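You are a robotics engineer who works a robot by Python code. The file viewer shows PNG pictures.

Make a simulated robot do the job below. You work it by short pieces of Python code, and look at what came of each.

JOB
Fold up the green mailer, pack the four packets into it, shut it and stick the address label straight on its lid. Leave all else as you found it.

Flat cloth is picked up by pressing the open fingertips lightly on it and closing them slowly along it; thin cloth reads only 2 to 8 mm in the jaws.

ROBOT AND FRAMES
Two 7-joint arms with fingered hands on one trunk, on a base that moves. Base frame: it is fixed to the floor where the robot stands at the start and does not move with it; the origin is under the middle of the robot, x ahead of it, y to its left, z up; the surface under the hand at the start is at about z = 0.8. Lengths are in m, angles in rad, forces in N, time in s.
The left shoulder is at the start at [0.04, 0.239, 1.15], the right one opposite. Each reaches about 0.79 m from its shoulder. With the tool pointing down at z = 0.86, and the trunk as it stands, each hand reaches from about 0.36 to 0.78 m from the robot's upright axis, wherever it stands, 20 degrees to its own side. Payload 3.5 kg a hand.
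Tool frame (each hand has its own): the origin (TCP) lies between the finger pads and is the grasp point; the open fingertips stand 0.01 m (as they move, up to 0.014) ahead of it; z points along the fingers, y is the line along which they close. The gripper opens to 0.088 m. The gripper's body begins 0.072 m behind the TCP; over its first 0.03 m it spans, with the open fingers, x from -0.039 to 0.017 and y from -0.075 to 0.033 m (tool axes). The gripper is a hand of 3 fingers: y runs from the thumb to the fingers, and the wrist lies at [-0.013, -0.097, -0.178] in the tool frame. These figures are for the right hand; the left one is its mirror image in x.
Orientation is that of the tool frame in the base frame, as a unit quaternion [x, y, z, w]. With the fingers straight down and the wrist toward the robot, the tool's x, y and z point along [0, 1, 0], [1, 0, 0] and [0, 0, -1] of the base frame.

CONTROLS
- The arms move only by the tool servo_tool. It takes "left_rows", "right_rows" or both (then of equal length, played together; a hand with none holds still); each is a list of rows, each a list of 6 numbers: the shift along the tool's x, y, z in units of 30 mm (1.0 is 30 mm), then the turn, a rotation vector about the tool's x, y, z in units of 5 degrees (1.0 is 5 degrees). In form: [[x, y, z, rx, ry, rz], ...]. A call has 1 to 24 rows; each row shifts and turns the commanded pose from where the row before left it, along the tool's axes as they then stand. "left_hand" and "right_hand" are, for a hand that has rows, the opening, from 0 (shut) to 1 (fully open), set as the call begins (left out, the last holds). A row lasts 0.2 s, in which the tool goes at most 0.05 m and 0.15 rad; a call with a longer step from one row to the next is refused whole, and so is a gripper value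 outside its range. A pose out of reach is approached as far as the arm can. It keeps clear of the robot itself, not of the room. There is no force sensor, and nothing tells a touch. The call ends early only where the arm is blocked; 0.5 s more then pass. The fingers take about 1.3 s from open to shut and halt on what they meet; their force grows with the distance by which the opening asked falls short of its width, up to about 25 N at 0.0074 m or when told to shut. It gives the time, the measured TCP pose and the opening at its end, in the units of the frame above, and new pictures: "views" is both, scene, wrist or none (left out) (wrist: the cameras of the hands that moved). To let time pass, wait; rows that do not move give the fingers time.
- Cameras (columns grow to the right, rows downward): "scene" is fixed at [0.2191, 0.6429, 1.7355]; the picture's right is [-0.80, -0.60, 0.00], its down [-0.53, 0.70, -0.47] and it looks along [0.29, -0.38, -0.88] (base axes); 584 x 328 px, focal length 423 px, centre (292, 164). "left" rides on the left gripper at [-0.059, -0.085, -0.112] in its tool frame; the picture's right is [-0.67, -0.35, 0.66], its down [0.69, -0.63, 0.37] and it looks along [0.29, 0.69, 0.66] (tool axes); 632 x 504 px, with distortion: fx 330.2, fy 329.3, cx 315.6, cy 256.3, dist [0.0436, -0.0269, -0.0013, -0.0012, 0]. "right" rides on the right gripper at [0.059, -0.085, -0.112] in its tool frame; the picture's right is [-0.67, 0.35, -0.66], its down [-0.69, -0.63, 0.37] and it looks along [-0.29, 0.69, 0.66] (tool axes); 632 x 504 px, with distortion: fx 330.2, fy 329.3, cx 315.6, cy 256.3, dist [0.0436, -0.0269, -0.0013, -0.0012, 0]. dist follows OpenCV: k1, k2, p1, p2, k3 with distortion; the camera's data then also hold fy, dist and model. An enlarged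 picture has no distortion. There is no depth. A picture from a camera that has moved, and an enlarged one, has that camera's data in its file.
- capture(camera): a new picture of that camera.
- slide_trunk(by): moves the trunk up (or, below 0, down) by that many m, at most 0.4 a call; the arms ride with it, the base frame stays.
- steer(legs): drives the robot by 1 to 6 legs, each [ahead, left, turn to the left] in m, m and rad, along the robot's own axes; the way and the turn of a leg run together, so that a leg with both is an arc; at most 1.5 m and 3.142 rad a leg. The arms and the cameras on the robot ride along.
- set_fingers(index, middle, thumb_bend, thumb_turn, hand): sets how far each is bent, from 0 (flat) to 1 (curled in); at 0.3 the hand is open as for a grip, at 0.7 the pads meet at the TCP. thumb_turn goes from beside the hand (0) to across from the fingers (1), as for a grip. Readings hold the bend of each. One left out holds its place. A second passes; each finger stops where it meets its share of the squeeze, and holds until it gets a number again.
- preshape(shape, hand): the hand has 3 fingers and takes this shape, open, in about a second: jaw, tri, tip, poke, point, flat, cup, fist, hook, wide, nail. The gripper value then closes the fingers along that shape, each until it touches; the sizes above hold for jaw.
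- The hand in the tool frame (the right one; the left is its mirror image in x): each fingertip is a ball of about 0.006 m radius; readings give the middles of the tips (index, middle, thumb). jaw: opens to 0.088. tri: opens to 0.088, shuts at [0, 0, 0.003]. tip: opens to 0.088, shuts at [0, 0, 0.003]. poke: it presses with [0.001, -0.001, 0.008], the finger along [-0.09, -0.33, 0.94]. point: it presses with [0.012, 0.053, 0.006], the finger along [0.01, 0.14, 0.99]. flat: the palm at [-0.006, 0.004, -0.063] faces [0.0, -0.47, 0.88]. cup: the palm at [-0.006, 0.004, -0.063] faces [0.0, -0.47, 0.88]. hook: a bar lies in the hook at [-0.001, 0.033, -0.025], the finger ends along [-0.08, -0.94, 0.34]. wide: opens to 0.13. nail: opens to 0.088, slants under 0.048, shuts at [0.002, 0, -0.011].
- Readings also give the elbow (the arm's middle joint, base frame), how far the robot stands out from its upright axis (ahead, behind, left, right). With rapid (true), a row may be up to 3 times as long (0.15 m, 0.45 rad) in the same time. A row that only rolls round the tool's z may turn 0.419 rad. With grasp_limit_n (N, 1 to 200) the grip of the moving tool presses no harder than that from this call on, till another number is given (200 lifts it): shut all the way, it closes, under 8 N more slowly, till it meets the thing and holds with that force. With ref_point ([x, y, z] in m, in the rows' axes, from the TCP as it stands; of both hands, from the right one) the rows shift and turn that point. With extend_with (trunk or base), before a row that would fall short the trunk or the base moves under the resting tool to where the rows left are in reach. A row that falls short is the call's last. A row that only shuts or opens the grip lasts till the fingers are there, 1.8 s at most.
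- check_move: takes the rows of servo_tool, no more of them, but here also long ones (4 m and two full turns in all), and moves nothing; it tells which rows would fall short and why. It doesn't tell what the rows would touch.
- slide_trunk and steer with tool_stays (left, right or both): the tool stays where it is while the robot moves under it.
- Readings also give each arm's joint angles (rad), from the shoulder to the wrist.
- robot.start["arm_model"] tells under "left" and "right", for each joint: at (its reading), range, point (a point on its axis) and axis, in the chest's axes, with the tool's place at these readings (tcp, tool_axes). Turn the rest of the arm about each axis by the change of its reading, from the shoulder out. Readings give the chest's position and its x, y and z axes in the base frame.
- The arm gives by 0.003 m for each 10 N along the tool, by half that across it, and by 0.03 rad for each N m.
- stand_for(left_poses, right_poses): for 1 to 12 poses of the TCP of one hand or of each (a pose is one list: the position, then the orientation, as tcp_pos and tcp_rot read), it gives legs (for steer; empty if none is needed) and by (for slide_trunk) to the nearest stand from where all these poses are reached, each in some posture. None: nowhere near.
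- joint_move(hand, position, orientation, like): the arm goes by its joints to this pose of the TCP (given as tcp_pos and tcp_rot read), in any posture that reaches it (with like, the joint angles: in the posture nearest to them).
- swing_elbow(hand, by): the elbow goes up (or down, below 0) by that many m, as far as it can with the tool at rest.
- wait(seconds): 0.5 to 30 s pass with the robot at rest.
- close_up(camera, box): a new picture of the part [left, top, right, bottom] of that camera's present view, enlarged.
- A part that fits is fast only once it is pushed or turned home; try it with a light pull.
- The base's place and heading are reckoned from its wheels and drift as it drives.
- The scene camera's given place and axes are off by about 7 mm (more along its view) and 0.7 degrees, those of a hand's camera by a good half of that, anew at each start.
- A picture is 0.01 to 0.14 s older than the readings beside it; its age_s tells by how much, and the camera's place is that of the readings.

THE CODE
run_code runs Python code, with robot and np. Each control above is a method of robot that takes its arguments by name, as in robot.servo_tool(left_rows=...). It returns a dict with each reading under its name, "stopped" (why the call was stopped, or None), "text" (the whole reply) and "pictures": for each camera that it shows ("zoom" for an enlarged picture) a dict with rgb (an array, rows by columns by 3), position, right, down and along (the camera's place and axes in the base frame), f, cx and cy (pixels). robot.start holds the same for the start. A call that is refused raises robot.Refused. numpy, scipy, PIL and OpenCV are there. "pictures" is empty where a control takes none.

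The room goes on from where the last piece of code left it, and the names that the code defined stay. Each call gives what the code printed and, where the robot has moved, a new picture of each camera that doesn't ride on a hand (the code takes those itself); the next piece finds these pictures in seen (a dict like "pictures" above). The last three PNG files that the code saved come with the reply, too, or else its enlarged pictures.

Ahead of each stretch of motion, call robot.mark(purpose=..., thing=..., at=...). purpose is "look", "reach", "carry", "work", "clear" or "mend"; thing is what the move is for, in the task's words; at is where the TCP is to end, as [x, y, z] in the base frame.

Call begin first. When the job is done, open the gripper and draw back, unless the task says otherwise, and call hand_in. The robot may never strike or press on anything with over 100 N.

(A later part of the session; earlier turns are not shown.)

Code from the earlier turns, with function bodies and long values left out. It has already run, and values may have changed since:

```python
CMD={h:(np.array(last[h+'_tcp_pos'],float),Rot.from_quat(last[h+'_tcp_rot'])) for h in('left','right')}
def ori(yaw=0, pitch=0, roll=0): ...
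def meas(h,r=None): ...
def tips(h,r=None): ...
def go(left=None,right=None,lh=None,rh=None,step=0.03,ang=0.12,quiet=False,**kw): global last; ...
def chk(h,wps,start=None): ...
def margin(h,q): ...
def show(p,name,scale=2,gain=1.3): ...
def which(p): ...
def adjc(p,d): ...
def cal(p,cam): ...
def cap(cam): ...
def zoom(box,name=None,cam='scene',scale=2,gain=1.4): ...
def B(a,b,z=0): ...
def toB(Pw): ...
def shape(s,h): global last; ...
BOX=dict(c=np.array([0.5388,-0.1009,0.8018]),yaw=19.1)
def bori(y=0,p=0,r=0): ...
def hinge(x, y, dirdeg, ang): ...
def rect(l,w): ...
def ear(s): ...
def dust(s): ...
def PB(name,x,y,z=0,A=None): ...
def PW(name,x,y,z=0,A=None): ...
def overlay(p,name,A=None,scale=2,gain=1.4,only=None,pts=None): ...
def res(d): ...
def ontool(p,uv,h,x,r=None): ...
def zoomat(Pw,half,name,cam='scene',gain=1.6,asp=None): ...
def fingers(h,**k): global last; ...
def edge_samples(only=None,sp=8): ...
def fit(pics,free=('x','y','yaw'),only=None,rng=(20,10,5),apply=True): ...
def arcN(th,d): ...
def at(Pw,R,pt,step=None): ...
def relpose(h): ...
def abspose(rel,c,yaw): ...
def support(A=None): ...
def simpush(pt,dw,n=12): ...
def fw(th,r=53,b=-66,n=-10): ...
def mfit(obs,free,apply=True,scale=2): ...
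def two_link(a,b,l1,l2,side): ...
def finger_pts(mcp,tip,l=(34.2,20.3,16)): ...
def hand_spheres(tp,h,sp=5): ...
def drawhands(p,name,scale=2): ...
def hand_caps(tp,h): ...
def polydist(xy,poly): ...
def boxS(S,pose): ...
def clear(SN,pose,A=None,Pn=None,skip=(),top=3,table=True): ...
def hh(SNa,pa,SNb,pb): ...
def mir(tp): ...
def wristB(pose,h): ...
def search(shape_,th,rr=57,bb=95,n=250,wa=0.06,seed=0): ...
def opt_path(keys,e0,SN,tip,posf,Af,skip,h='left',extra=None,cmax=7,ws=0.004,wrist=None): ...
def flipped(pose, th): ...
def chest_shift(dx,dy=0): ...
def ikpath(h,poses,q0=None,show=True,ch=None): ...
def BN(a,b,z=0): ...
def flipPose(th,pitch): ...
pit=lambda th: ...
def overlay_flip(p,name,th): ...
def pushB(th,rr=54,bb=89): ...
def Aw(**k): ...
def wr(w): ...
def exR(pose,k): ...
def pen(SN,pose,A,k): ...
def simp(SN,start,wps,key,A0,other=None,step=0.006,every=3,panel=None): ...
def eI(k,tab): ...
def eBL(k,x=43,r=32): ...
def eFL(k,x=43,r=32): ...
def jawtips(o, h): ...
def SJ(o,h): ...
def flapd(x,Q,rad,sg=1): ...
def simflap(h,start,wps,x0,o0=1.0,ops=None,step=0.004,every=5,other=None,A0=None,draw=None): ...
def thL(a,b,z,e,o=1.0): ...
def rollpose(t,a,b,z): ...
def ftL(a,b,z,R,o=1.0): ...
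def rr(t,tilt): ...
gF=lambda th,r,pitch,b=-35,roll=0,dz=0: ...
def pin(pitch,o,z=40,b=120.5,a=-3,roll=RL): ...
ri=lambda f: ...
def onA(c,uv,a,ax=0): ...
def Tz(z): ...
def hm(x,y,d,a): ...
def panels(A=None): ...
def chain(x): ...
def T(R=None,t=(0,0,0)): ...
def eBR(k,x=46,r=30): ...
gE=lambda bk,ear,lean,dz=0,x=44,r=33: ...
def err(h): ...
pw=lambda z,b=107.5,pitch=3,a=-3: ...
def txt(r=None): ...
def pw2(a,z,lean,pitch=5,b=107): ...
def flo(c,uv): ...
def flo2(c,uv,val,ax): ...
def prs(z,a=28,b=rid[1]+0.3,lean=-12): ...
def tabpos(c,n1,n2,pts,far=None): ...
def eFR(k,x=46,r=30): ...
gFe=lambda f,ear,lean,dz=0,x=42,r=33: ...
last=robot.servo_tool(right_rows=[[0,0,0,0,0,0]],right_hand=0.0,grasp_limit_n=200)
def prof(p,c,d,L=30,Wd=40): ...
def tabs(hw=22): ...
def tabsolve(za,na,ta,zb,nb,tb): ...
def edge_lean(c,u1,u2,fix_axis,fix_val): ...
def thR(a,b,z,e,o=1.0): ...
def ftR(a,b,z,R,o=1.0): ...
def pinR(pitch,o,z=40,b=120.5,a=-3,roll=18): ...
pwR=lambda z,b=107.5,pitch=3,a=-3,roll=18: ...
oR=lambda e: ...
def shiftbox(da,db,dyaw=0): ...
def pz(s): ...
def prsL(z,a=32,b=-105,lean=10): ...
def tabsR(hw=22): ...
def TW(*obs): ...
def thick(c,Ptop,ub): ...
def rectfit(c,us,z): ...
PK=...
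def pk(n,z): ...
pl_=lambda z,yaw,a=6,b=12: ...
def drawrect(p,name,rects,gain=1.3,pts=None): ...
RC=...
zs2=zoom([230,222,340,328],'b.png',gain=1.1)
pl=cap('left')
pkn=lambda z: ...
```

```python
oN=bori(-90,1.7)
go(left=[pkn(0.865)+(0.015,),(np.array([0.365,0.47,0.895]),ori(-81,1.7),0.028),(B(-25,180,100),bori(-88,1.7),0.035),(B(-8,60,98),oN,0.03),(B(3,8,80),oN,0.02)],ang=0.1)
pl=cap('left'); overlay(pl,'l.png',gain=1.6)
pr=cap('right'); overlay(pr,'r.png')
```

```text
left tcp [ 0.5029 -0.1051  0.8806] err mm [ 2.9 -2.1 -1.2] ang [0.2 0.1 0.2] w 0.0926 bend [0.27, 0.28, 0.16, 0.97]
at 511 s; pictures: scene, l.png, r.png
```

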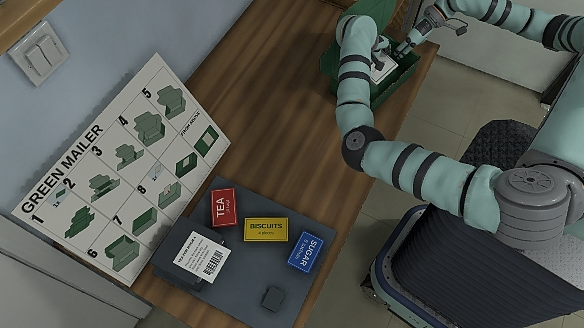

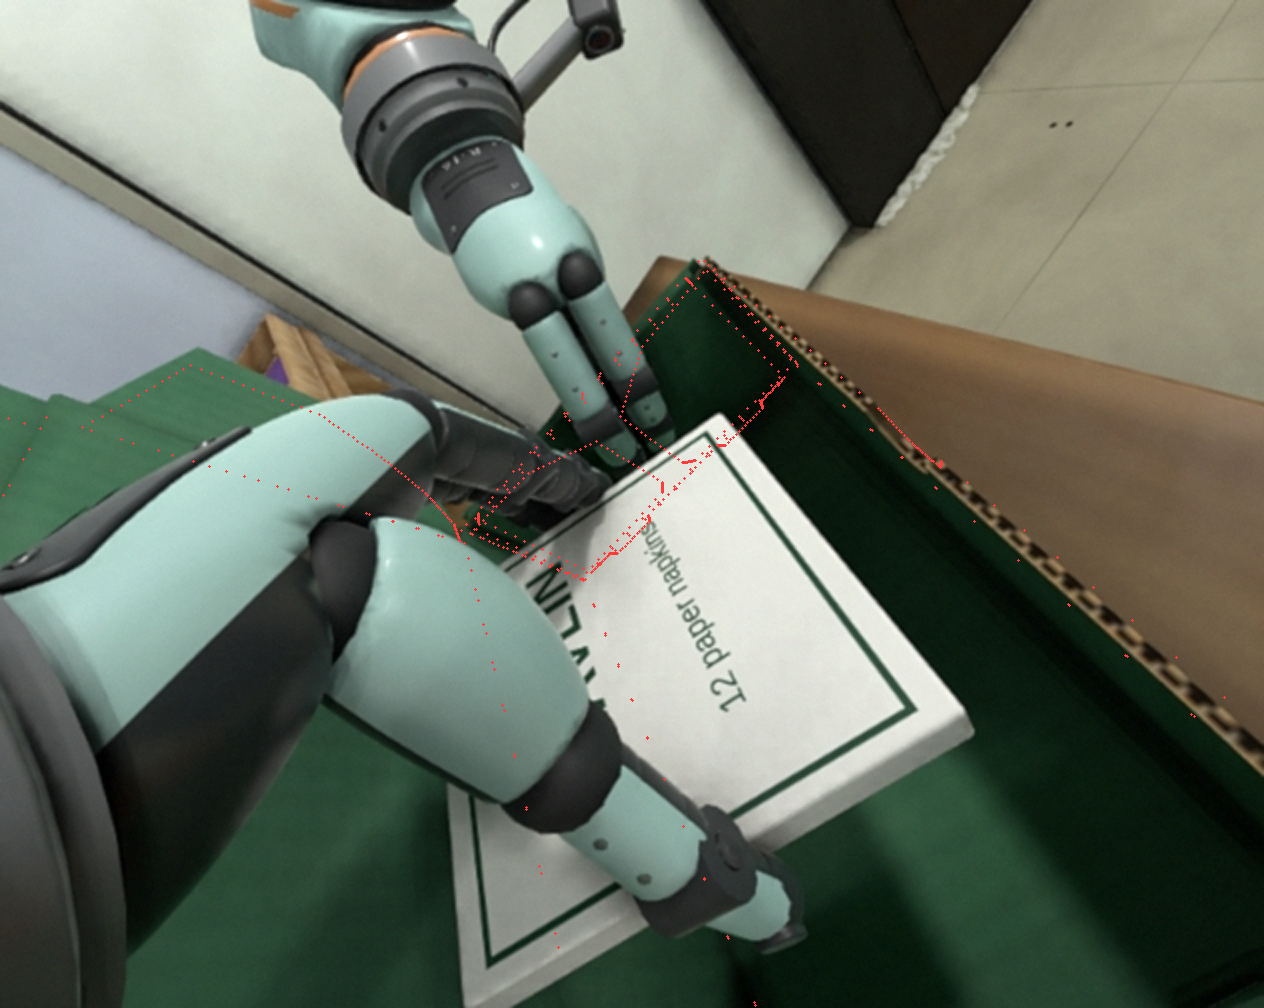

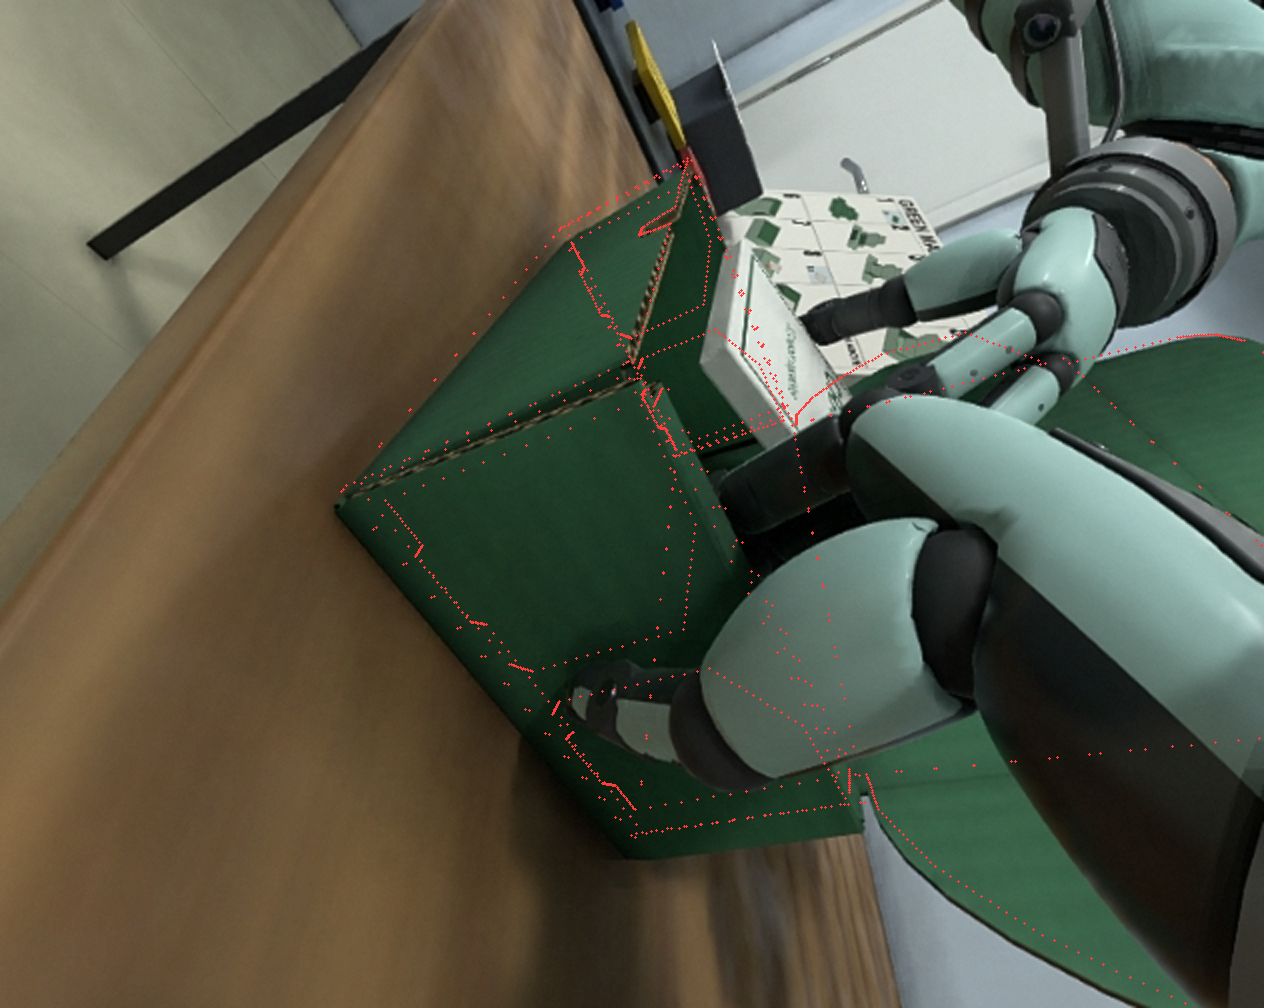

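```python
for z in (80,83,86):
    Q=[flo2(pl,u,z,2) for u in ((722,413),(962,708),(468,1000))]; print(z,[q.round(0) for q in Q],np.linalg.norm(Q[0]-Q[1]).round(1),np.linalg.norm(Q[2]-Q[1]).round(1))
print('front wall top',flo2(pl,(1100,618),62.5,2),flo2(pl,(780,325),62.5,2))
print(toB(meas('left')[0]),last['left_fingertips'])
```

```text
80 [array([-41., -30.,  80.]), array([-40.,  57.,  80.]), array([82., 45., 80.])] 87.2 122.3
83 [array([-41., -27.,  83.]), array([-40.,  58.,  83.]), array([78., 46., 83.])] 84.8 119.0
86 [array([-42., -23.,  86.]), array([-40.,  59.,  86.]), array([75., 47., 86.])] 82.4 115.7
front wall top [-63.6989  52.5218  62.5   ] [-66.7206 -58.2602  62.5   ]
[ 6.0871  6.1571 78.8   ] [[-0.0053, 0.0526, 0.0009], [0.0091, 0.0525, 0.0029], [0.0001, -0.0558, -0.002]]
at 511 s; pictures: none, as the robot has not moved
```

```python
go(left=[(B(3,7,40),oN,0.014),(B(3,7,18),oN,0.008),(B(3,7,10.5),oN,0.004)])
pl=cap('left'); show(pl,'a.png',gain=1.5)
robot.mark(purpose='clear',thing='packet of napkins: let go',at=[float(v) for v in B(0,10,95)])
go(left=[CMD['left']]*2,lh=0.9,grasp_limit_n=200)
pl=cap('left'); overlay(pl,'l.png',gain=1.5)
```

```text
left tcp [ 0.5012 -0.1041  0.8143] err mm [ 1.3 -0.1  2. ] ang [-0.   0.2  0.2] w 0.0946 bend [0.26, 0.29, 0.07, 0.97]
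left tcp [ 0.5011 -0.1042  0.814 ] err mm [ 1.2 -0.2  1.7] ang [0.1 0.  0.2] w 0.1191 bend [0.19, 0.2, 0.0, 1.0]
at 515 s; pictures: scene, a.png, l.png
```

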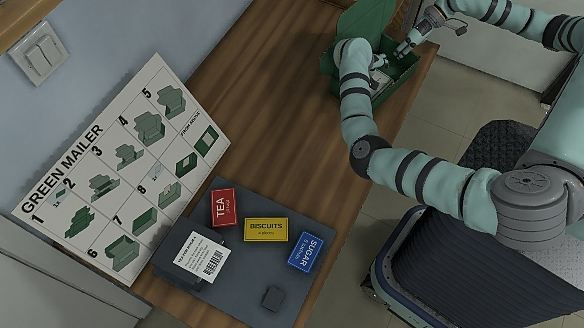

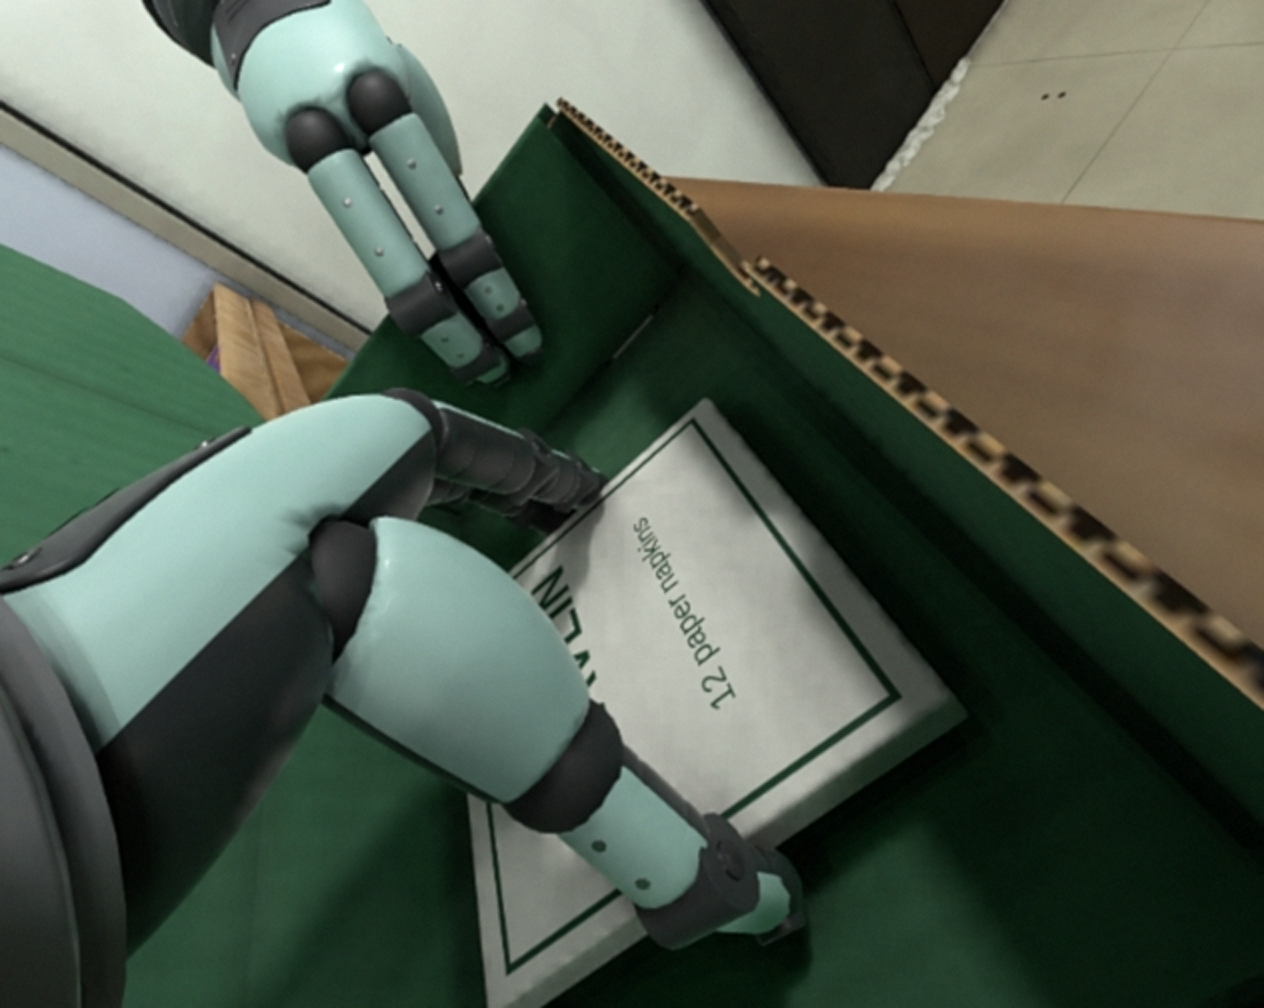

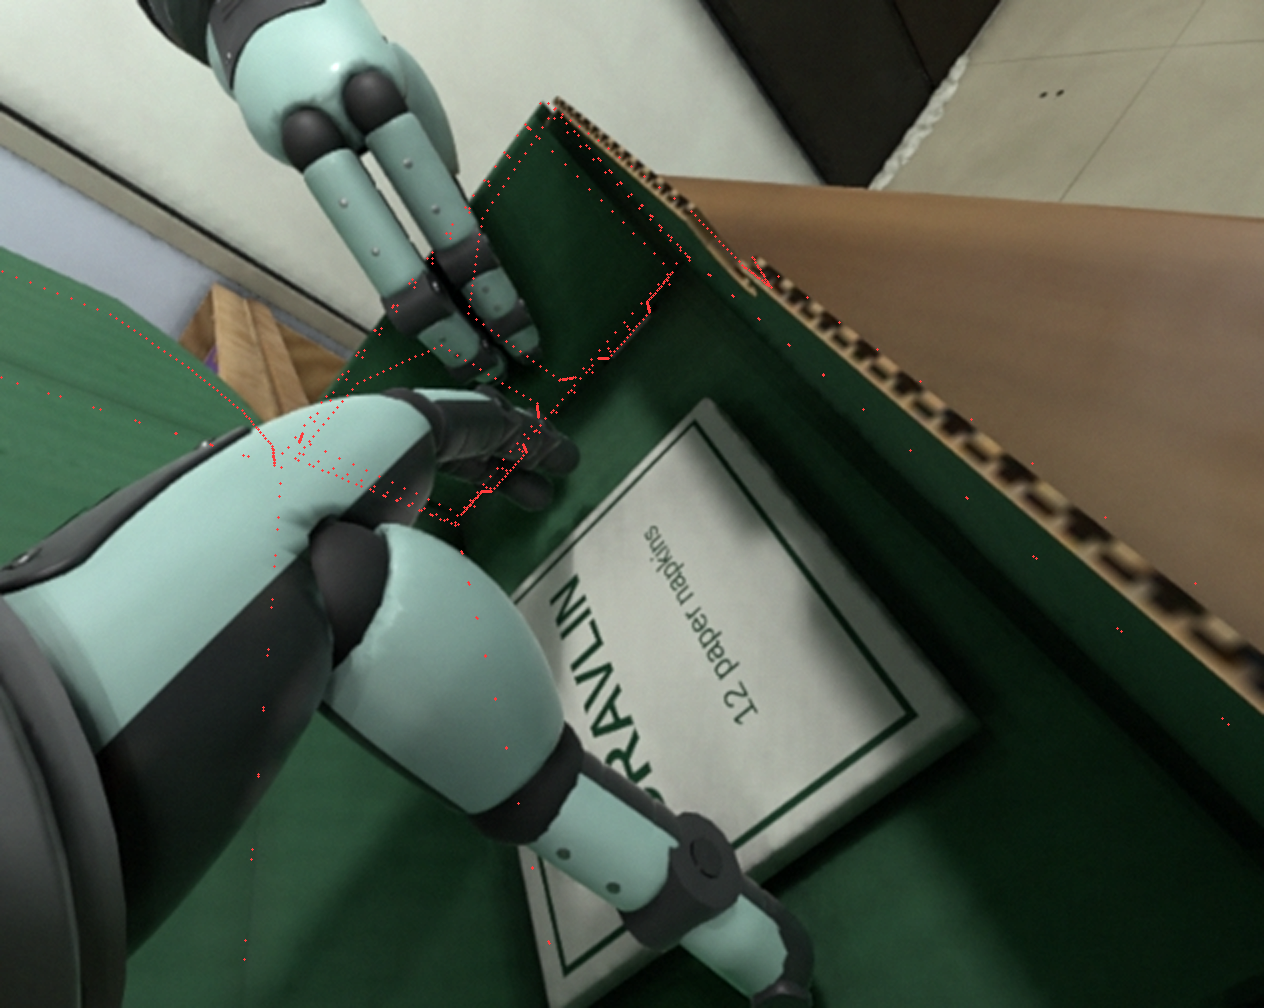

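```python
Q=[flo2(pl,u,9.5,2) for u in ((706,398),(965,715),(549,1003))]; print([q.round(0) for q in Q],((Q[0]+Q[2])/2).round(1))
robot.mark(purpose='reach',thing='packet of biscuits',at=[0.457,0.4215,0.829])
PK['biscuits']['c']=[0.4570,0.4215]
go(left=[(B(3,8,45),oN,0.02),(B(-4,20,92),oN,0.03)],quiet=True)
go(left=[(B(-22,170,106),bori(-80),0.045),(np.array([0.45,0.36,0.892]),ori(-57),0.045),pk('biscuits',0.858)+(0.03,)],lh=0.6,ang=0.1)
pl=cap('left'); drawrect(pl,'l.png',list(RC.values())[1:])
z6=zoom([310,15,440,125],'a.png',gain=1.5); overlay(z6,'a.png',gain=1.5)
print(last['left_fingertips'])
```

```text
[array([-41., -40.,  10.]), array([-41.,  59.,  10.]), array([59., 56., 10.])] [9.  7.9 9.5]
left tcp [0.4571 0.4218 0.858 ] err mm [0.1 0.3 0. ] ang [0.  0.3 0.2] w 0.0758 bend [0.35, 0.35, 0.36, 0.98]
[[-0.0048, 0.0453, 0.0023], [0.0088, 0.0451, 0.0029], [-0.0006, -0.0447, 0.0013]]
at 520 s; pictures: scene, l.png, a.png
```

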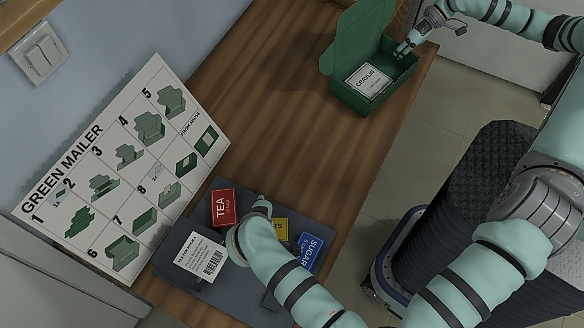

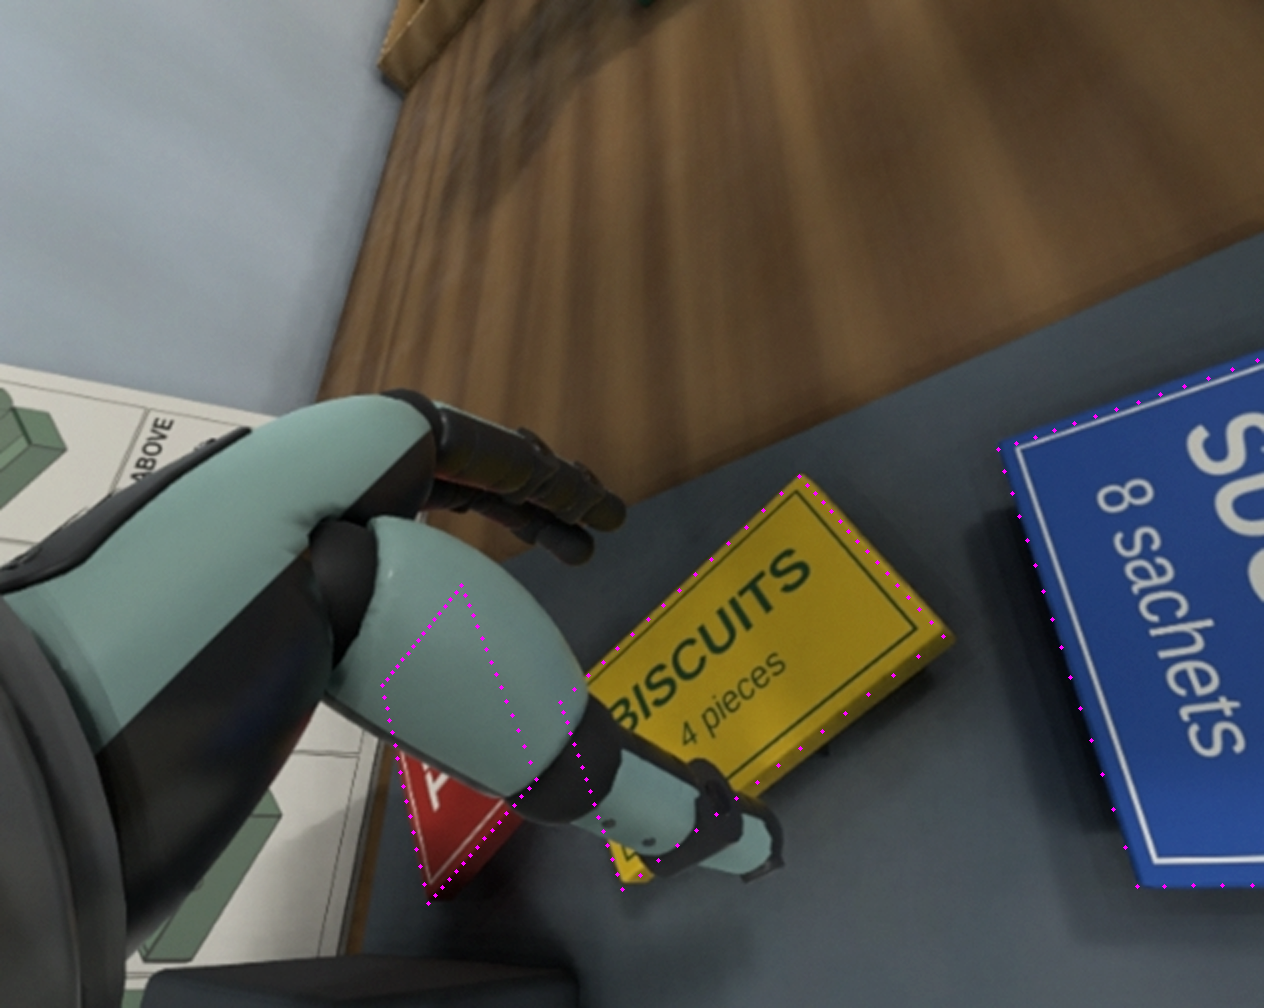

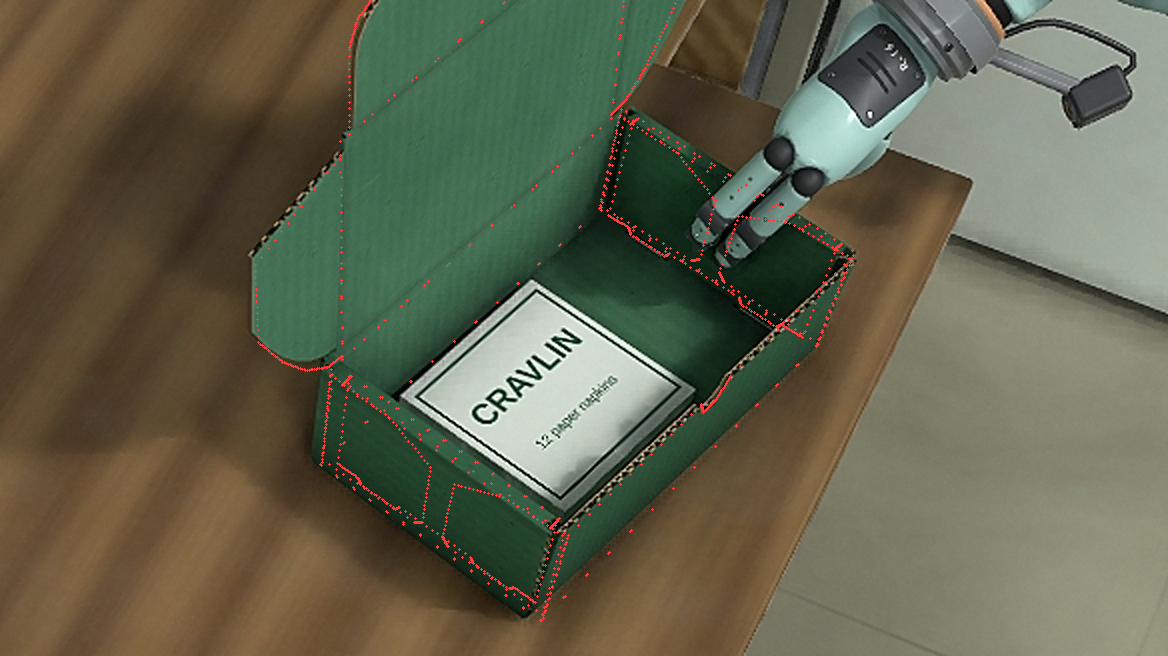

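```python
obs=[(z6,'L1',(0,-65,-1.35),(311,461)),(z6,'L1',(0,65,-1.35),(522,618)),(z6,'L1',(66.2,-65,-1.35),(318,371)),(z6,'F',(63.7,108.3,-1.3),(856,257)),(z6,'F',(63.7,-108.3,-1.3),(558,529)),(z6,'base',(47.1,-102.3),(624,234)),(z6,'base',(20.5,-102.3),(660,259)),(z6,'R1',(66.2,65),(631,109))]
mfit(obs,['x','y','yaw']); print(BOX)
Q=[flo2(z6,u,9.5,2) for u in ((531,279),(696,387),(398,394))]; print([q.round(0) for q in Q],((Q[1]+Q[2])/2).round(1))
def grab(n,z=0.8275,close=0.3):
    go(left=[pk(n,0.838),pk(n,z)],step=0.011,quiet=True)
    go(left=[CMD['left']]*4,lh=close,grasp_limit_n=10)
    print(tips('left'))
    robot.mark(purpose='carry',thing='packet of %s into the mailer'%n,at=[float(v) for v in B(6,8,20)])
    go(left=[pk(n,z+0.006)+(0.004,),pk(n,z+0.02)+(0.008,)])
    p=cap('left'); show(p,'l.png'); return p
pl=grab('biscuits')
```

```text
{'x': 2.8, 'y': 0.4, 'yaw': -1.7} res mm 2.2
{'c': array([ 0.4991, -0.1102,  0.8018]), 'yaw': -7.246195244376988}
[array([ 56., -40.,   9.]), array([-43., -42.,  10.]), array([56., 60., 10.])] [6.8 8.9 9.5]
left tcp [0.4581 0.4206 0.8274] err mm [ 1.1 -0.9 -0.1] ang [0.  0.3 0.2] w 0.0508 bend [0.47, 0.46, 0.47, 1.0]
[[0.4727 0.3934 0.8241]
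 [0.4849 0.401  0.8245]
 [0.4387 0.4457 0.8242]]
left tcp [0.456  0.4194 0.8487] err mm [-1.  -2.1  1.2] ang [0.  0.3 0.2] w 0.0508 bend [0.47, 0.46, 0.47, 1.0]
at 524 s; pictures: scene, l.png
```

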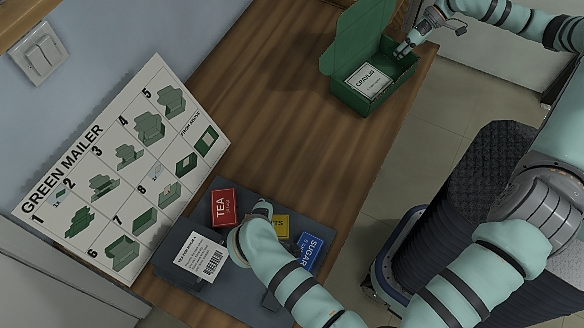

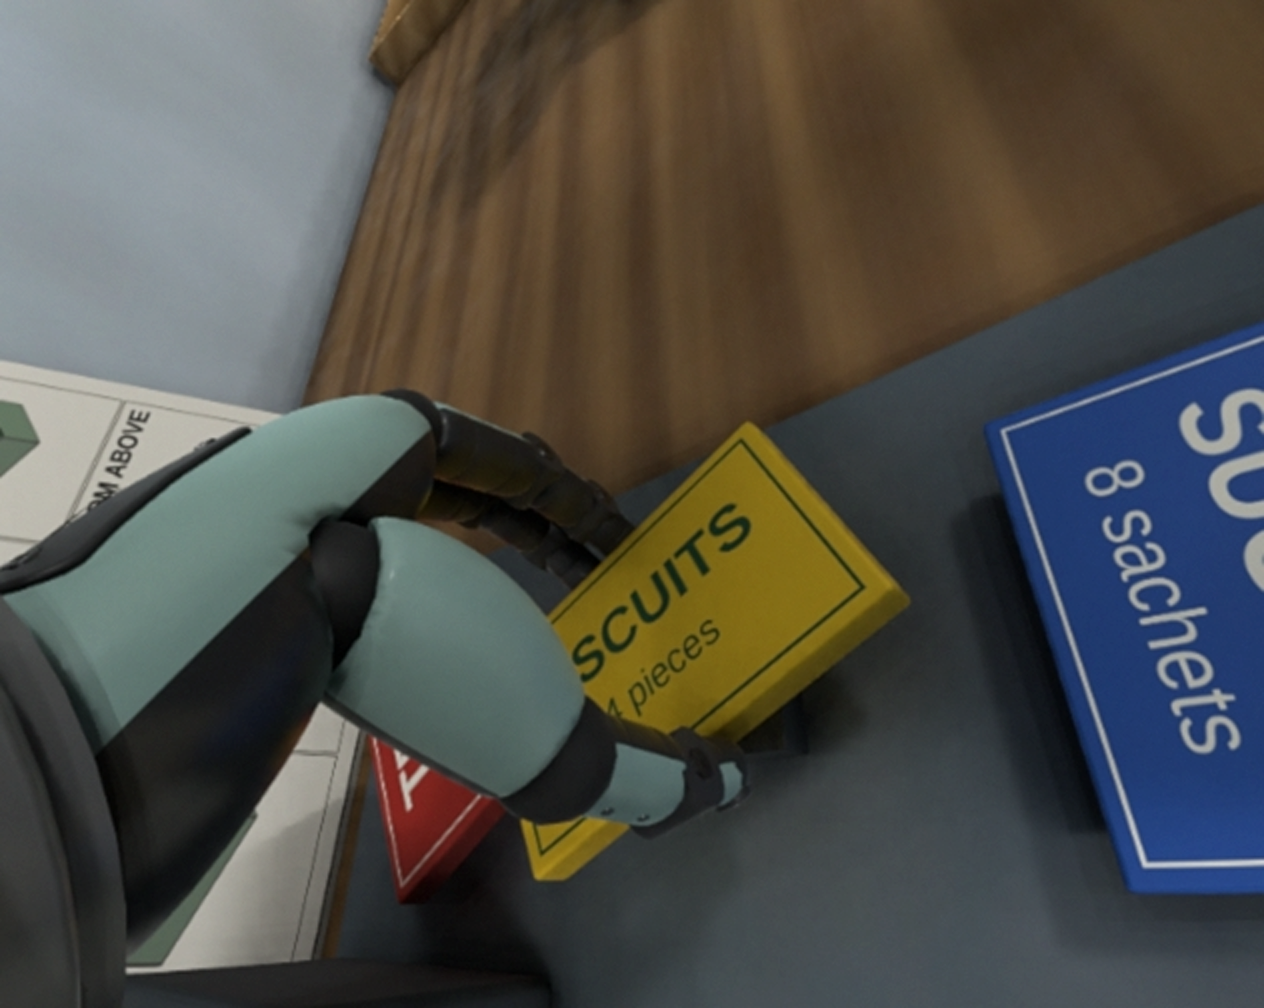

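```python
go(left=[(np.array([0.455,0.39,0.885]),ori(-56),0.025),(B(-22,170,102),bori(-84),0.04),(B(-8,55,98),bori(-90),0.035),(B(3,10,72),bori(-90),0.025),(B(4,9,34),bori(-90),0.016),(B(4,9,18.5),bori(-90),0.006)],ang=0.1)
pl=cap('left'); show(pl,'a.png',gain=1.6)
if abs(last['left_gripper_width']-0.0508)<0.004:
    robot.mark(purpose='clear',thing='packet of biscuits: let go',at=[float(v) for v in B(-4,20,92)])
    go(left=[CMD['left']]*2,lh=0.58,grasp_limit_n=200)
pl=cap('left'); show(pl,'l.png',gain=1.6)
seq=[(B(3,9,50),bori(-90)),(B(-6,25,95),bori(-85)),(B(-15,180,115),bori(-45)),(np.array([0.54,0.33,0.905]),ori(25)),pk('tea',0.858),pk('tea',0.8275),pk('tea',0.89),(B(-12,170,105),bori(10)),(B(0,9,90),bori(0)),(B(3,9,28),bori(0))]
r=chk('left',seq)
for z in (90,60,28): print(clear(SJ(0.86,'left'),(B(3,9,z),bori(0)),top=3),hh(SJ(0.86,'left'),(B(3,9,z),bori(0)),SJ(0.1,'right'),meas('right')))
```

```text
left tcp [ 0.505  -0.1042  0.8239] err mm [ 0.8 -2.4  3.6] ang [-0.2  0.   0.4] w 0.0503 bend [0.47, 0.46, 0.48, 1.0]
left tcp [ 0.5043 -0.1035  0.8207] err mm [ 0.1 -1.7  0.4] ang [-0.1  0.1  0.4] w 0.0792 bend [0.36, 0.32, 0.35, 0.98]
every row is in reach
left fingertips at the last pose, as now bent (base frame): [[0.546, -0.112, 0.826], [0.553, -0.098, 0.827], [0.461, -0.096, 0.827]]
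[(14.5, 'idx2', 'Lid'), (22.2, 'mid3', 'Bk'), (27.4, 'th2', 'F')] (88.4, 'th2', 'idx1')
[(10.9, 'idx2', 'Lid'), (11.5, 'idx2', 'Bk'), (18.2, 'th2', 'F')] (83.2, 'cam', 'palm')
[(9.5, 'idx2', 'Bk'), (12.9, 'idx1', 'Lid'), (17.3, 'mid3', 'base')] (65.1, 'cam', 'palm')
at 531 s; pictures: scene, a.png, l.png
```

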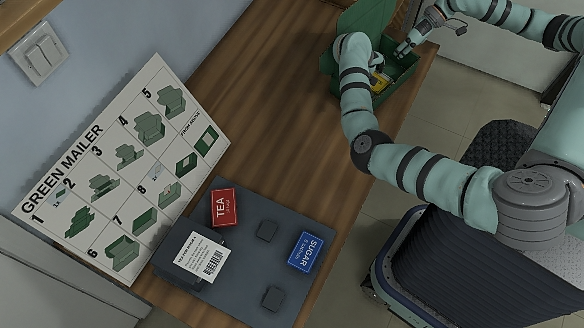

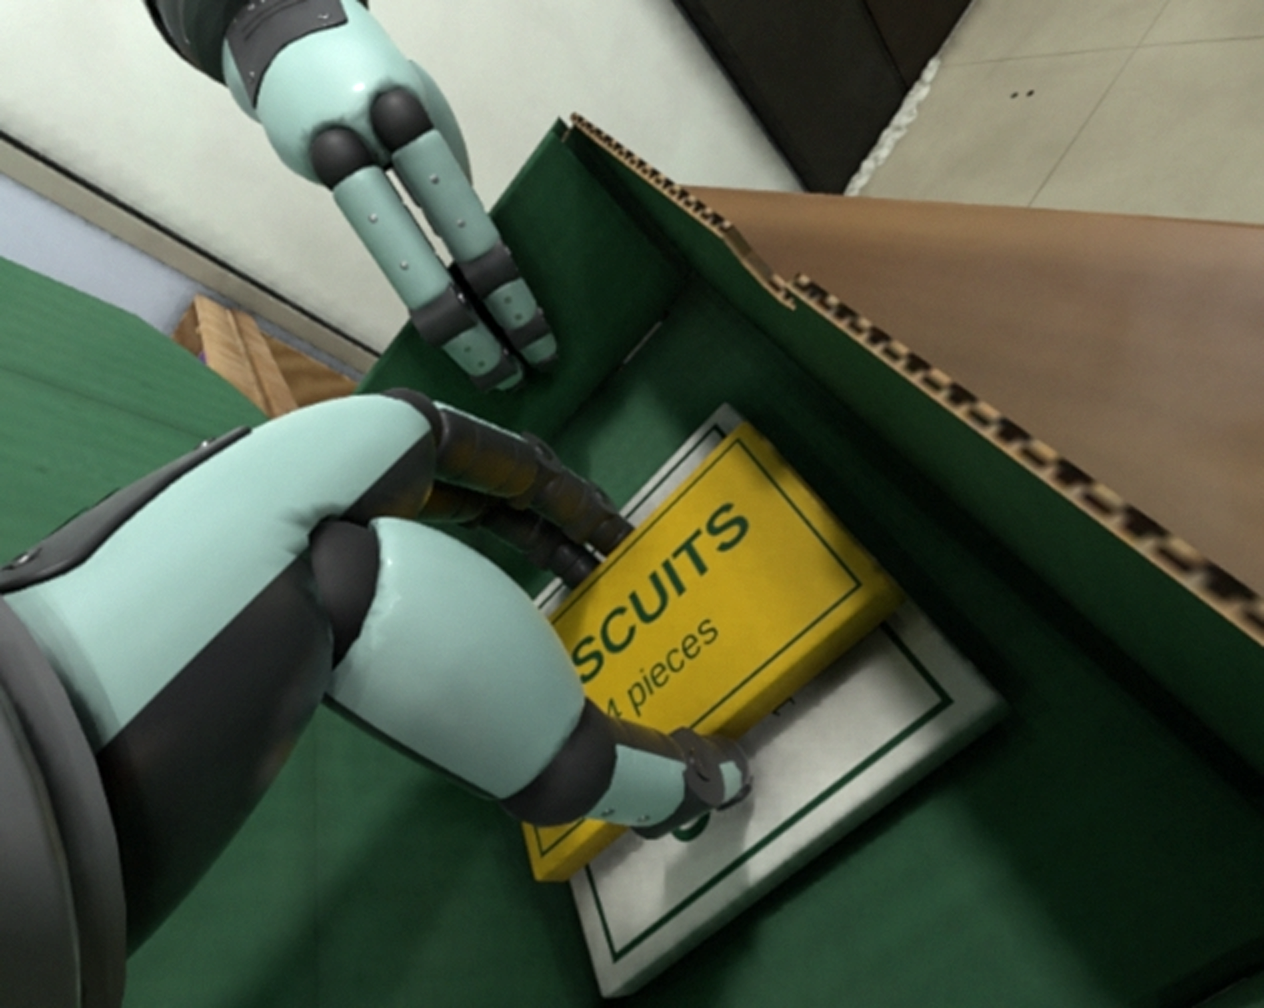

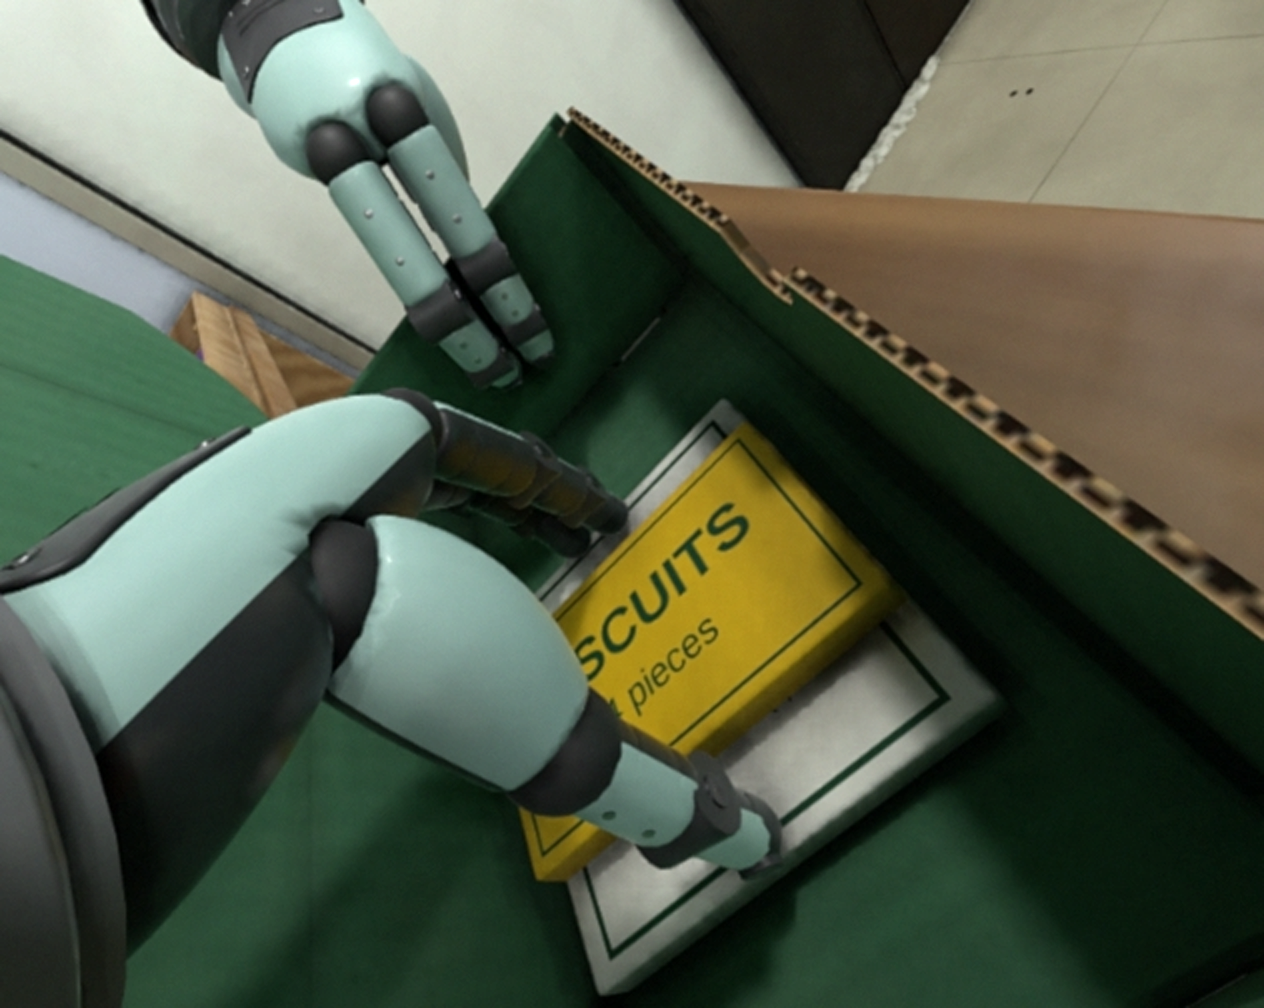

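```python
robot.mark(purpose='reach',thing='packet of tea',at=[0.5713,0.4385,0.8275])
PK['tea']['c']=[0.5713,0.4385]
go(left=[(B(3,9,50),bori(-90),0.018),(B(-6,25,95),bori(-85),0.03),(B(-15,180,115),bori(-45),0.04),(np.array([0.55,0.35,0.90]),ori(30),0.04),pk('tea',0.858)+(0.03,)],lh=0.6,ang=0.14)
pl=cap('left'); drawrect(pl,'l.png',list(RC.values())[2:])
z6=zoom([310,15,440,125],'a.png',gain=1.5); overlay(z6,'a.png',gain=1.5)
```

```text
left tcp [0.5701 0.4379 0.8577] err mm [-1.2 -0.6 -0.3] ang [0.2 0.1 0.1] w 0.0784 bend [0.34, 0.35, 0.35, 0.98]
at 536 s; pictures: scene, l.png, a.png
```

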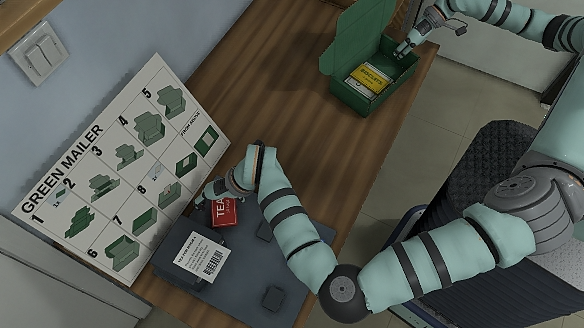

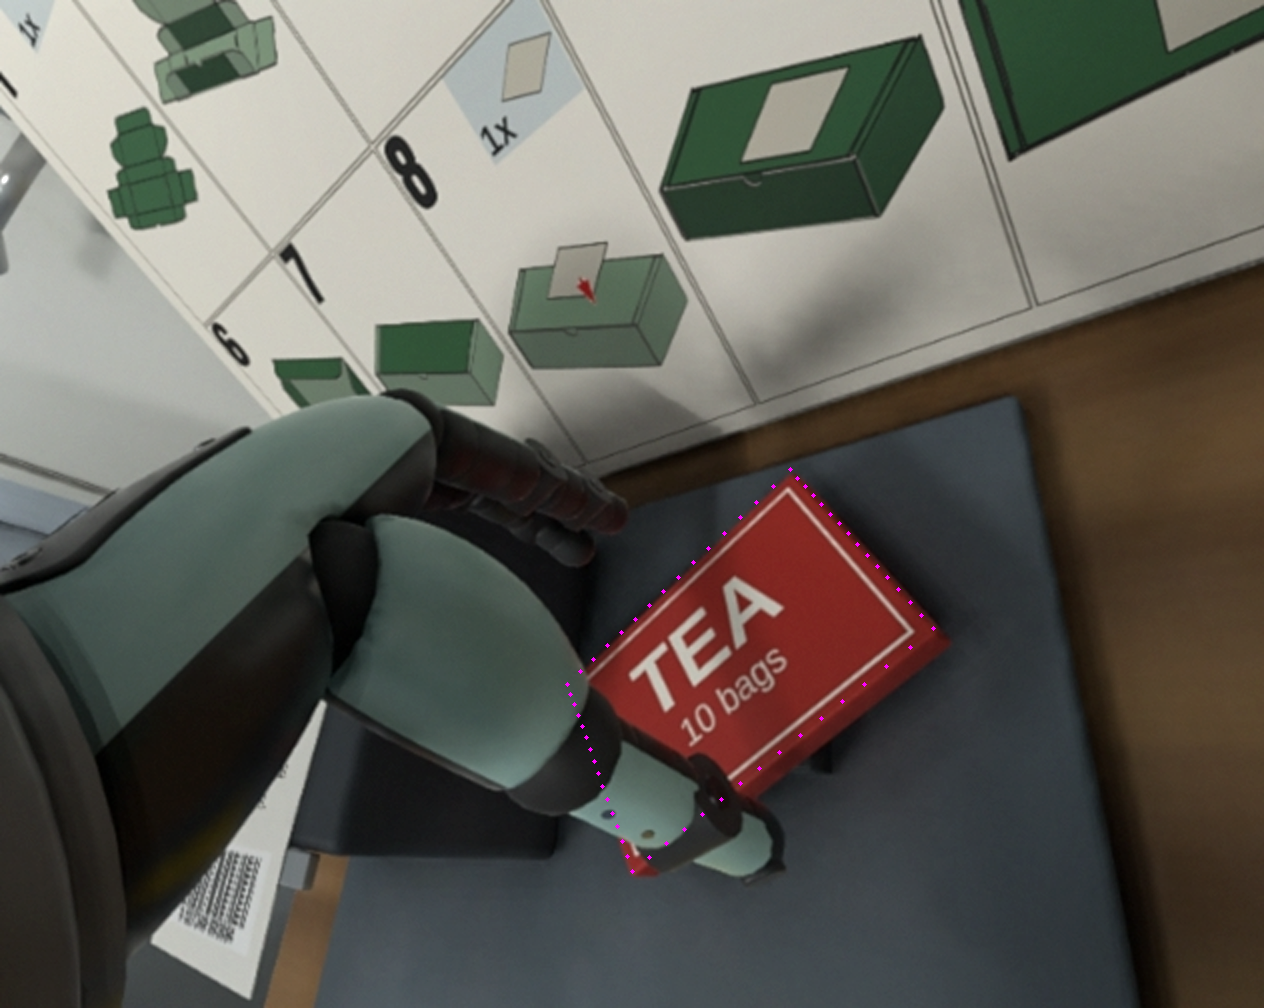

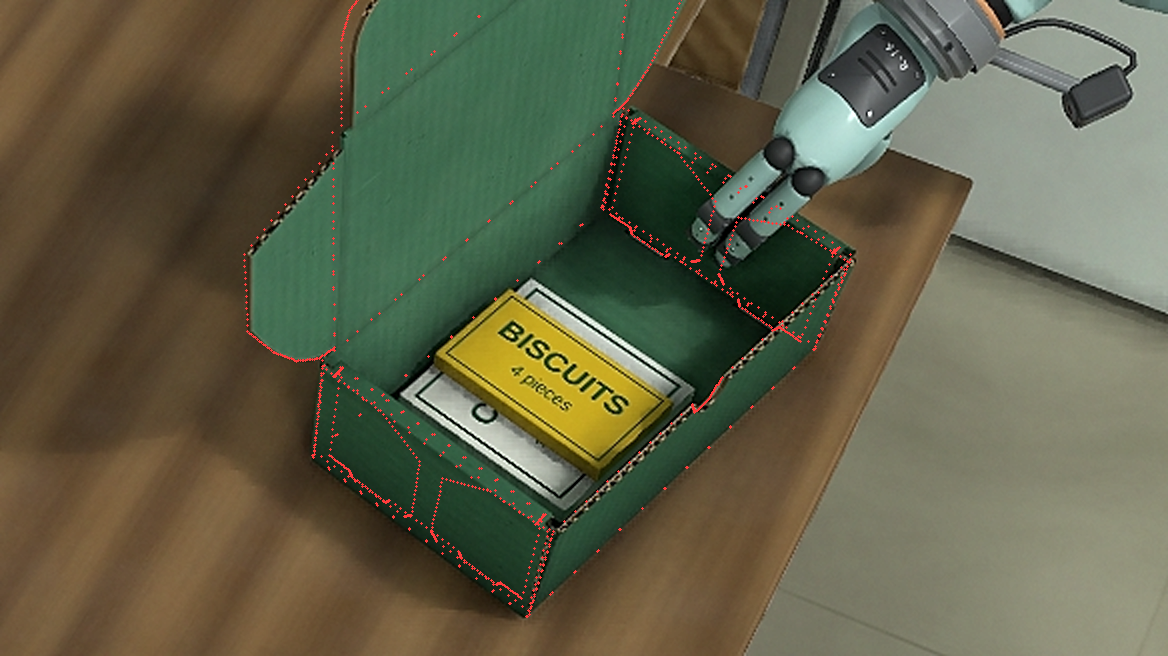

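```python
zsh=zoom([320,0,490,135],'a.png','left',gain=1.3)
zlb=zoom([50,340,200,504],'b.png','left',gain=1.5)
PK['tea']['c']=[0.5712,0.4390]
pl=grab('tea')
```

```text
left tcp [0.5692 0.439  0.8295] err mm [-2.  0.  2.] ang [ 0.1 -0.   0.1] w 0.0532 bend [0.45, 0.45, 0.47, 0.99]
[[0.5959 0.458  0.8261]
 [0.5864 0.4699 0.8268]
 [0.546  0.4154 0.8264]]
left tcp [0.571  0.4391 0.8485] err mm [-0.2  0.1  1. ] ang [ 0.1 -0.   0.1] w 0.0532 bend [0.45, 0.45, 0.47, 0.99]
at 540 s; pictures: scene, a.png, b.png, l.png
```

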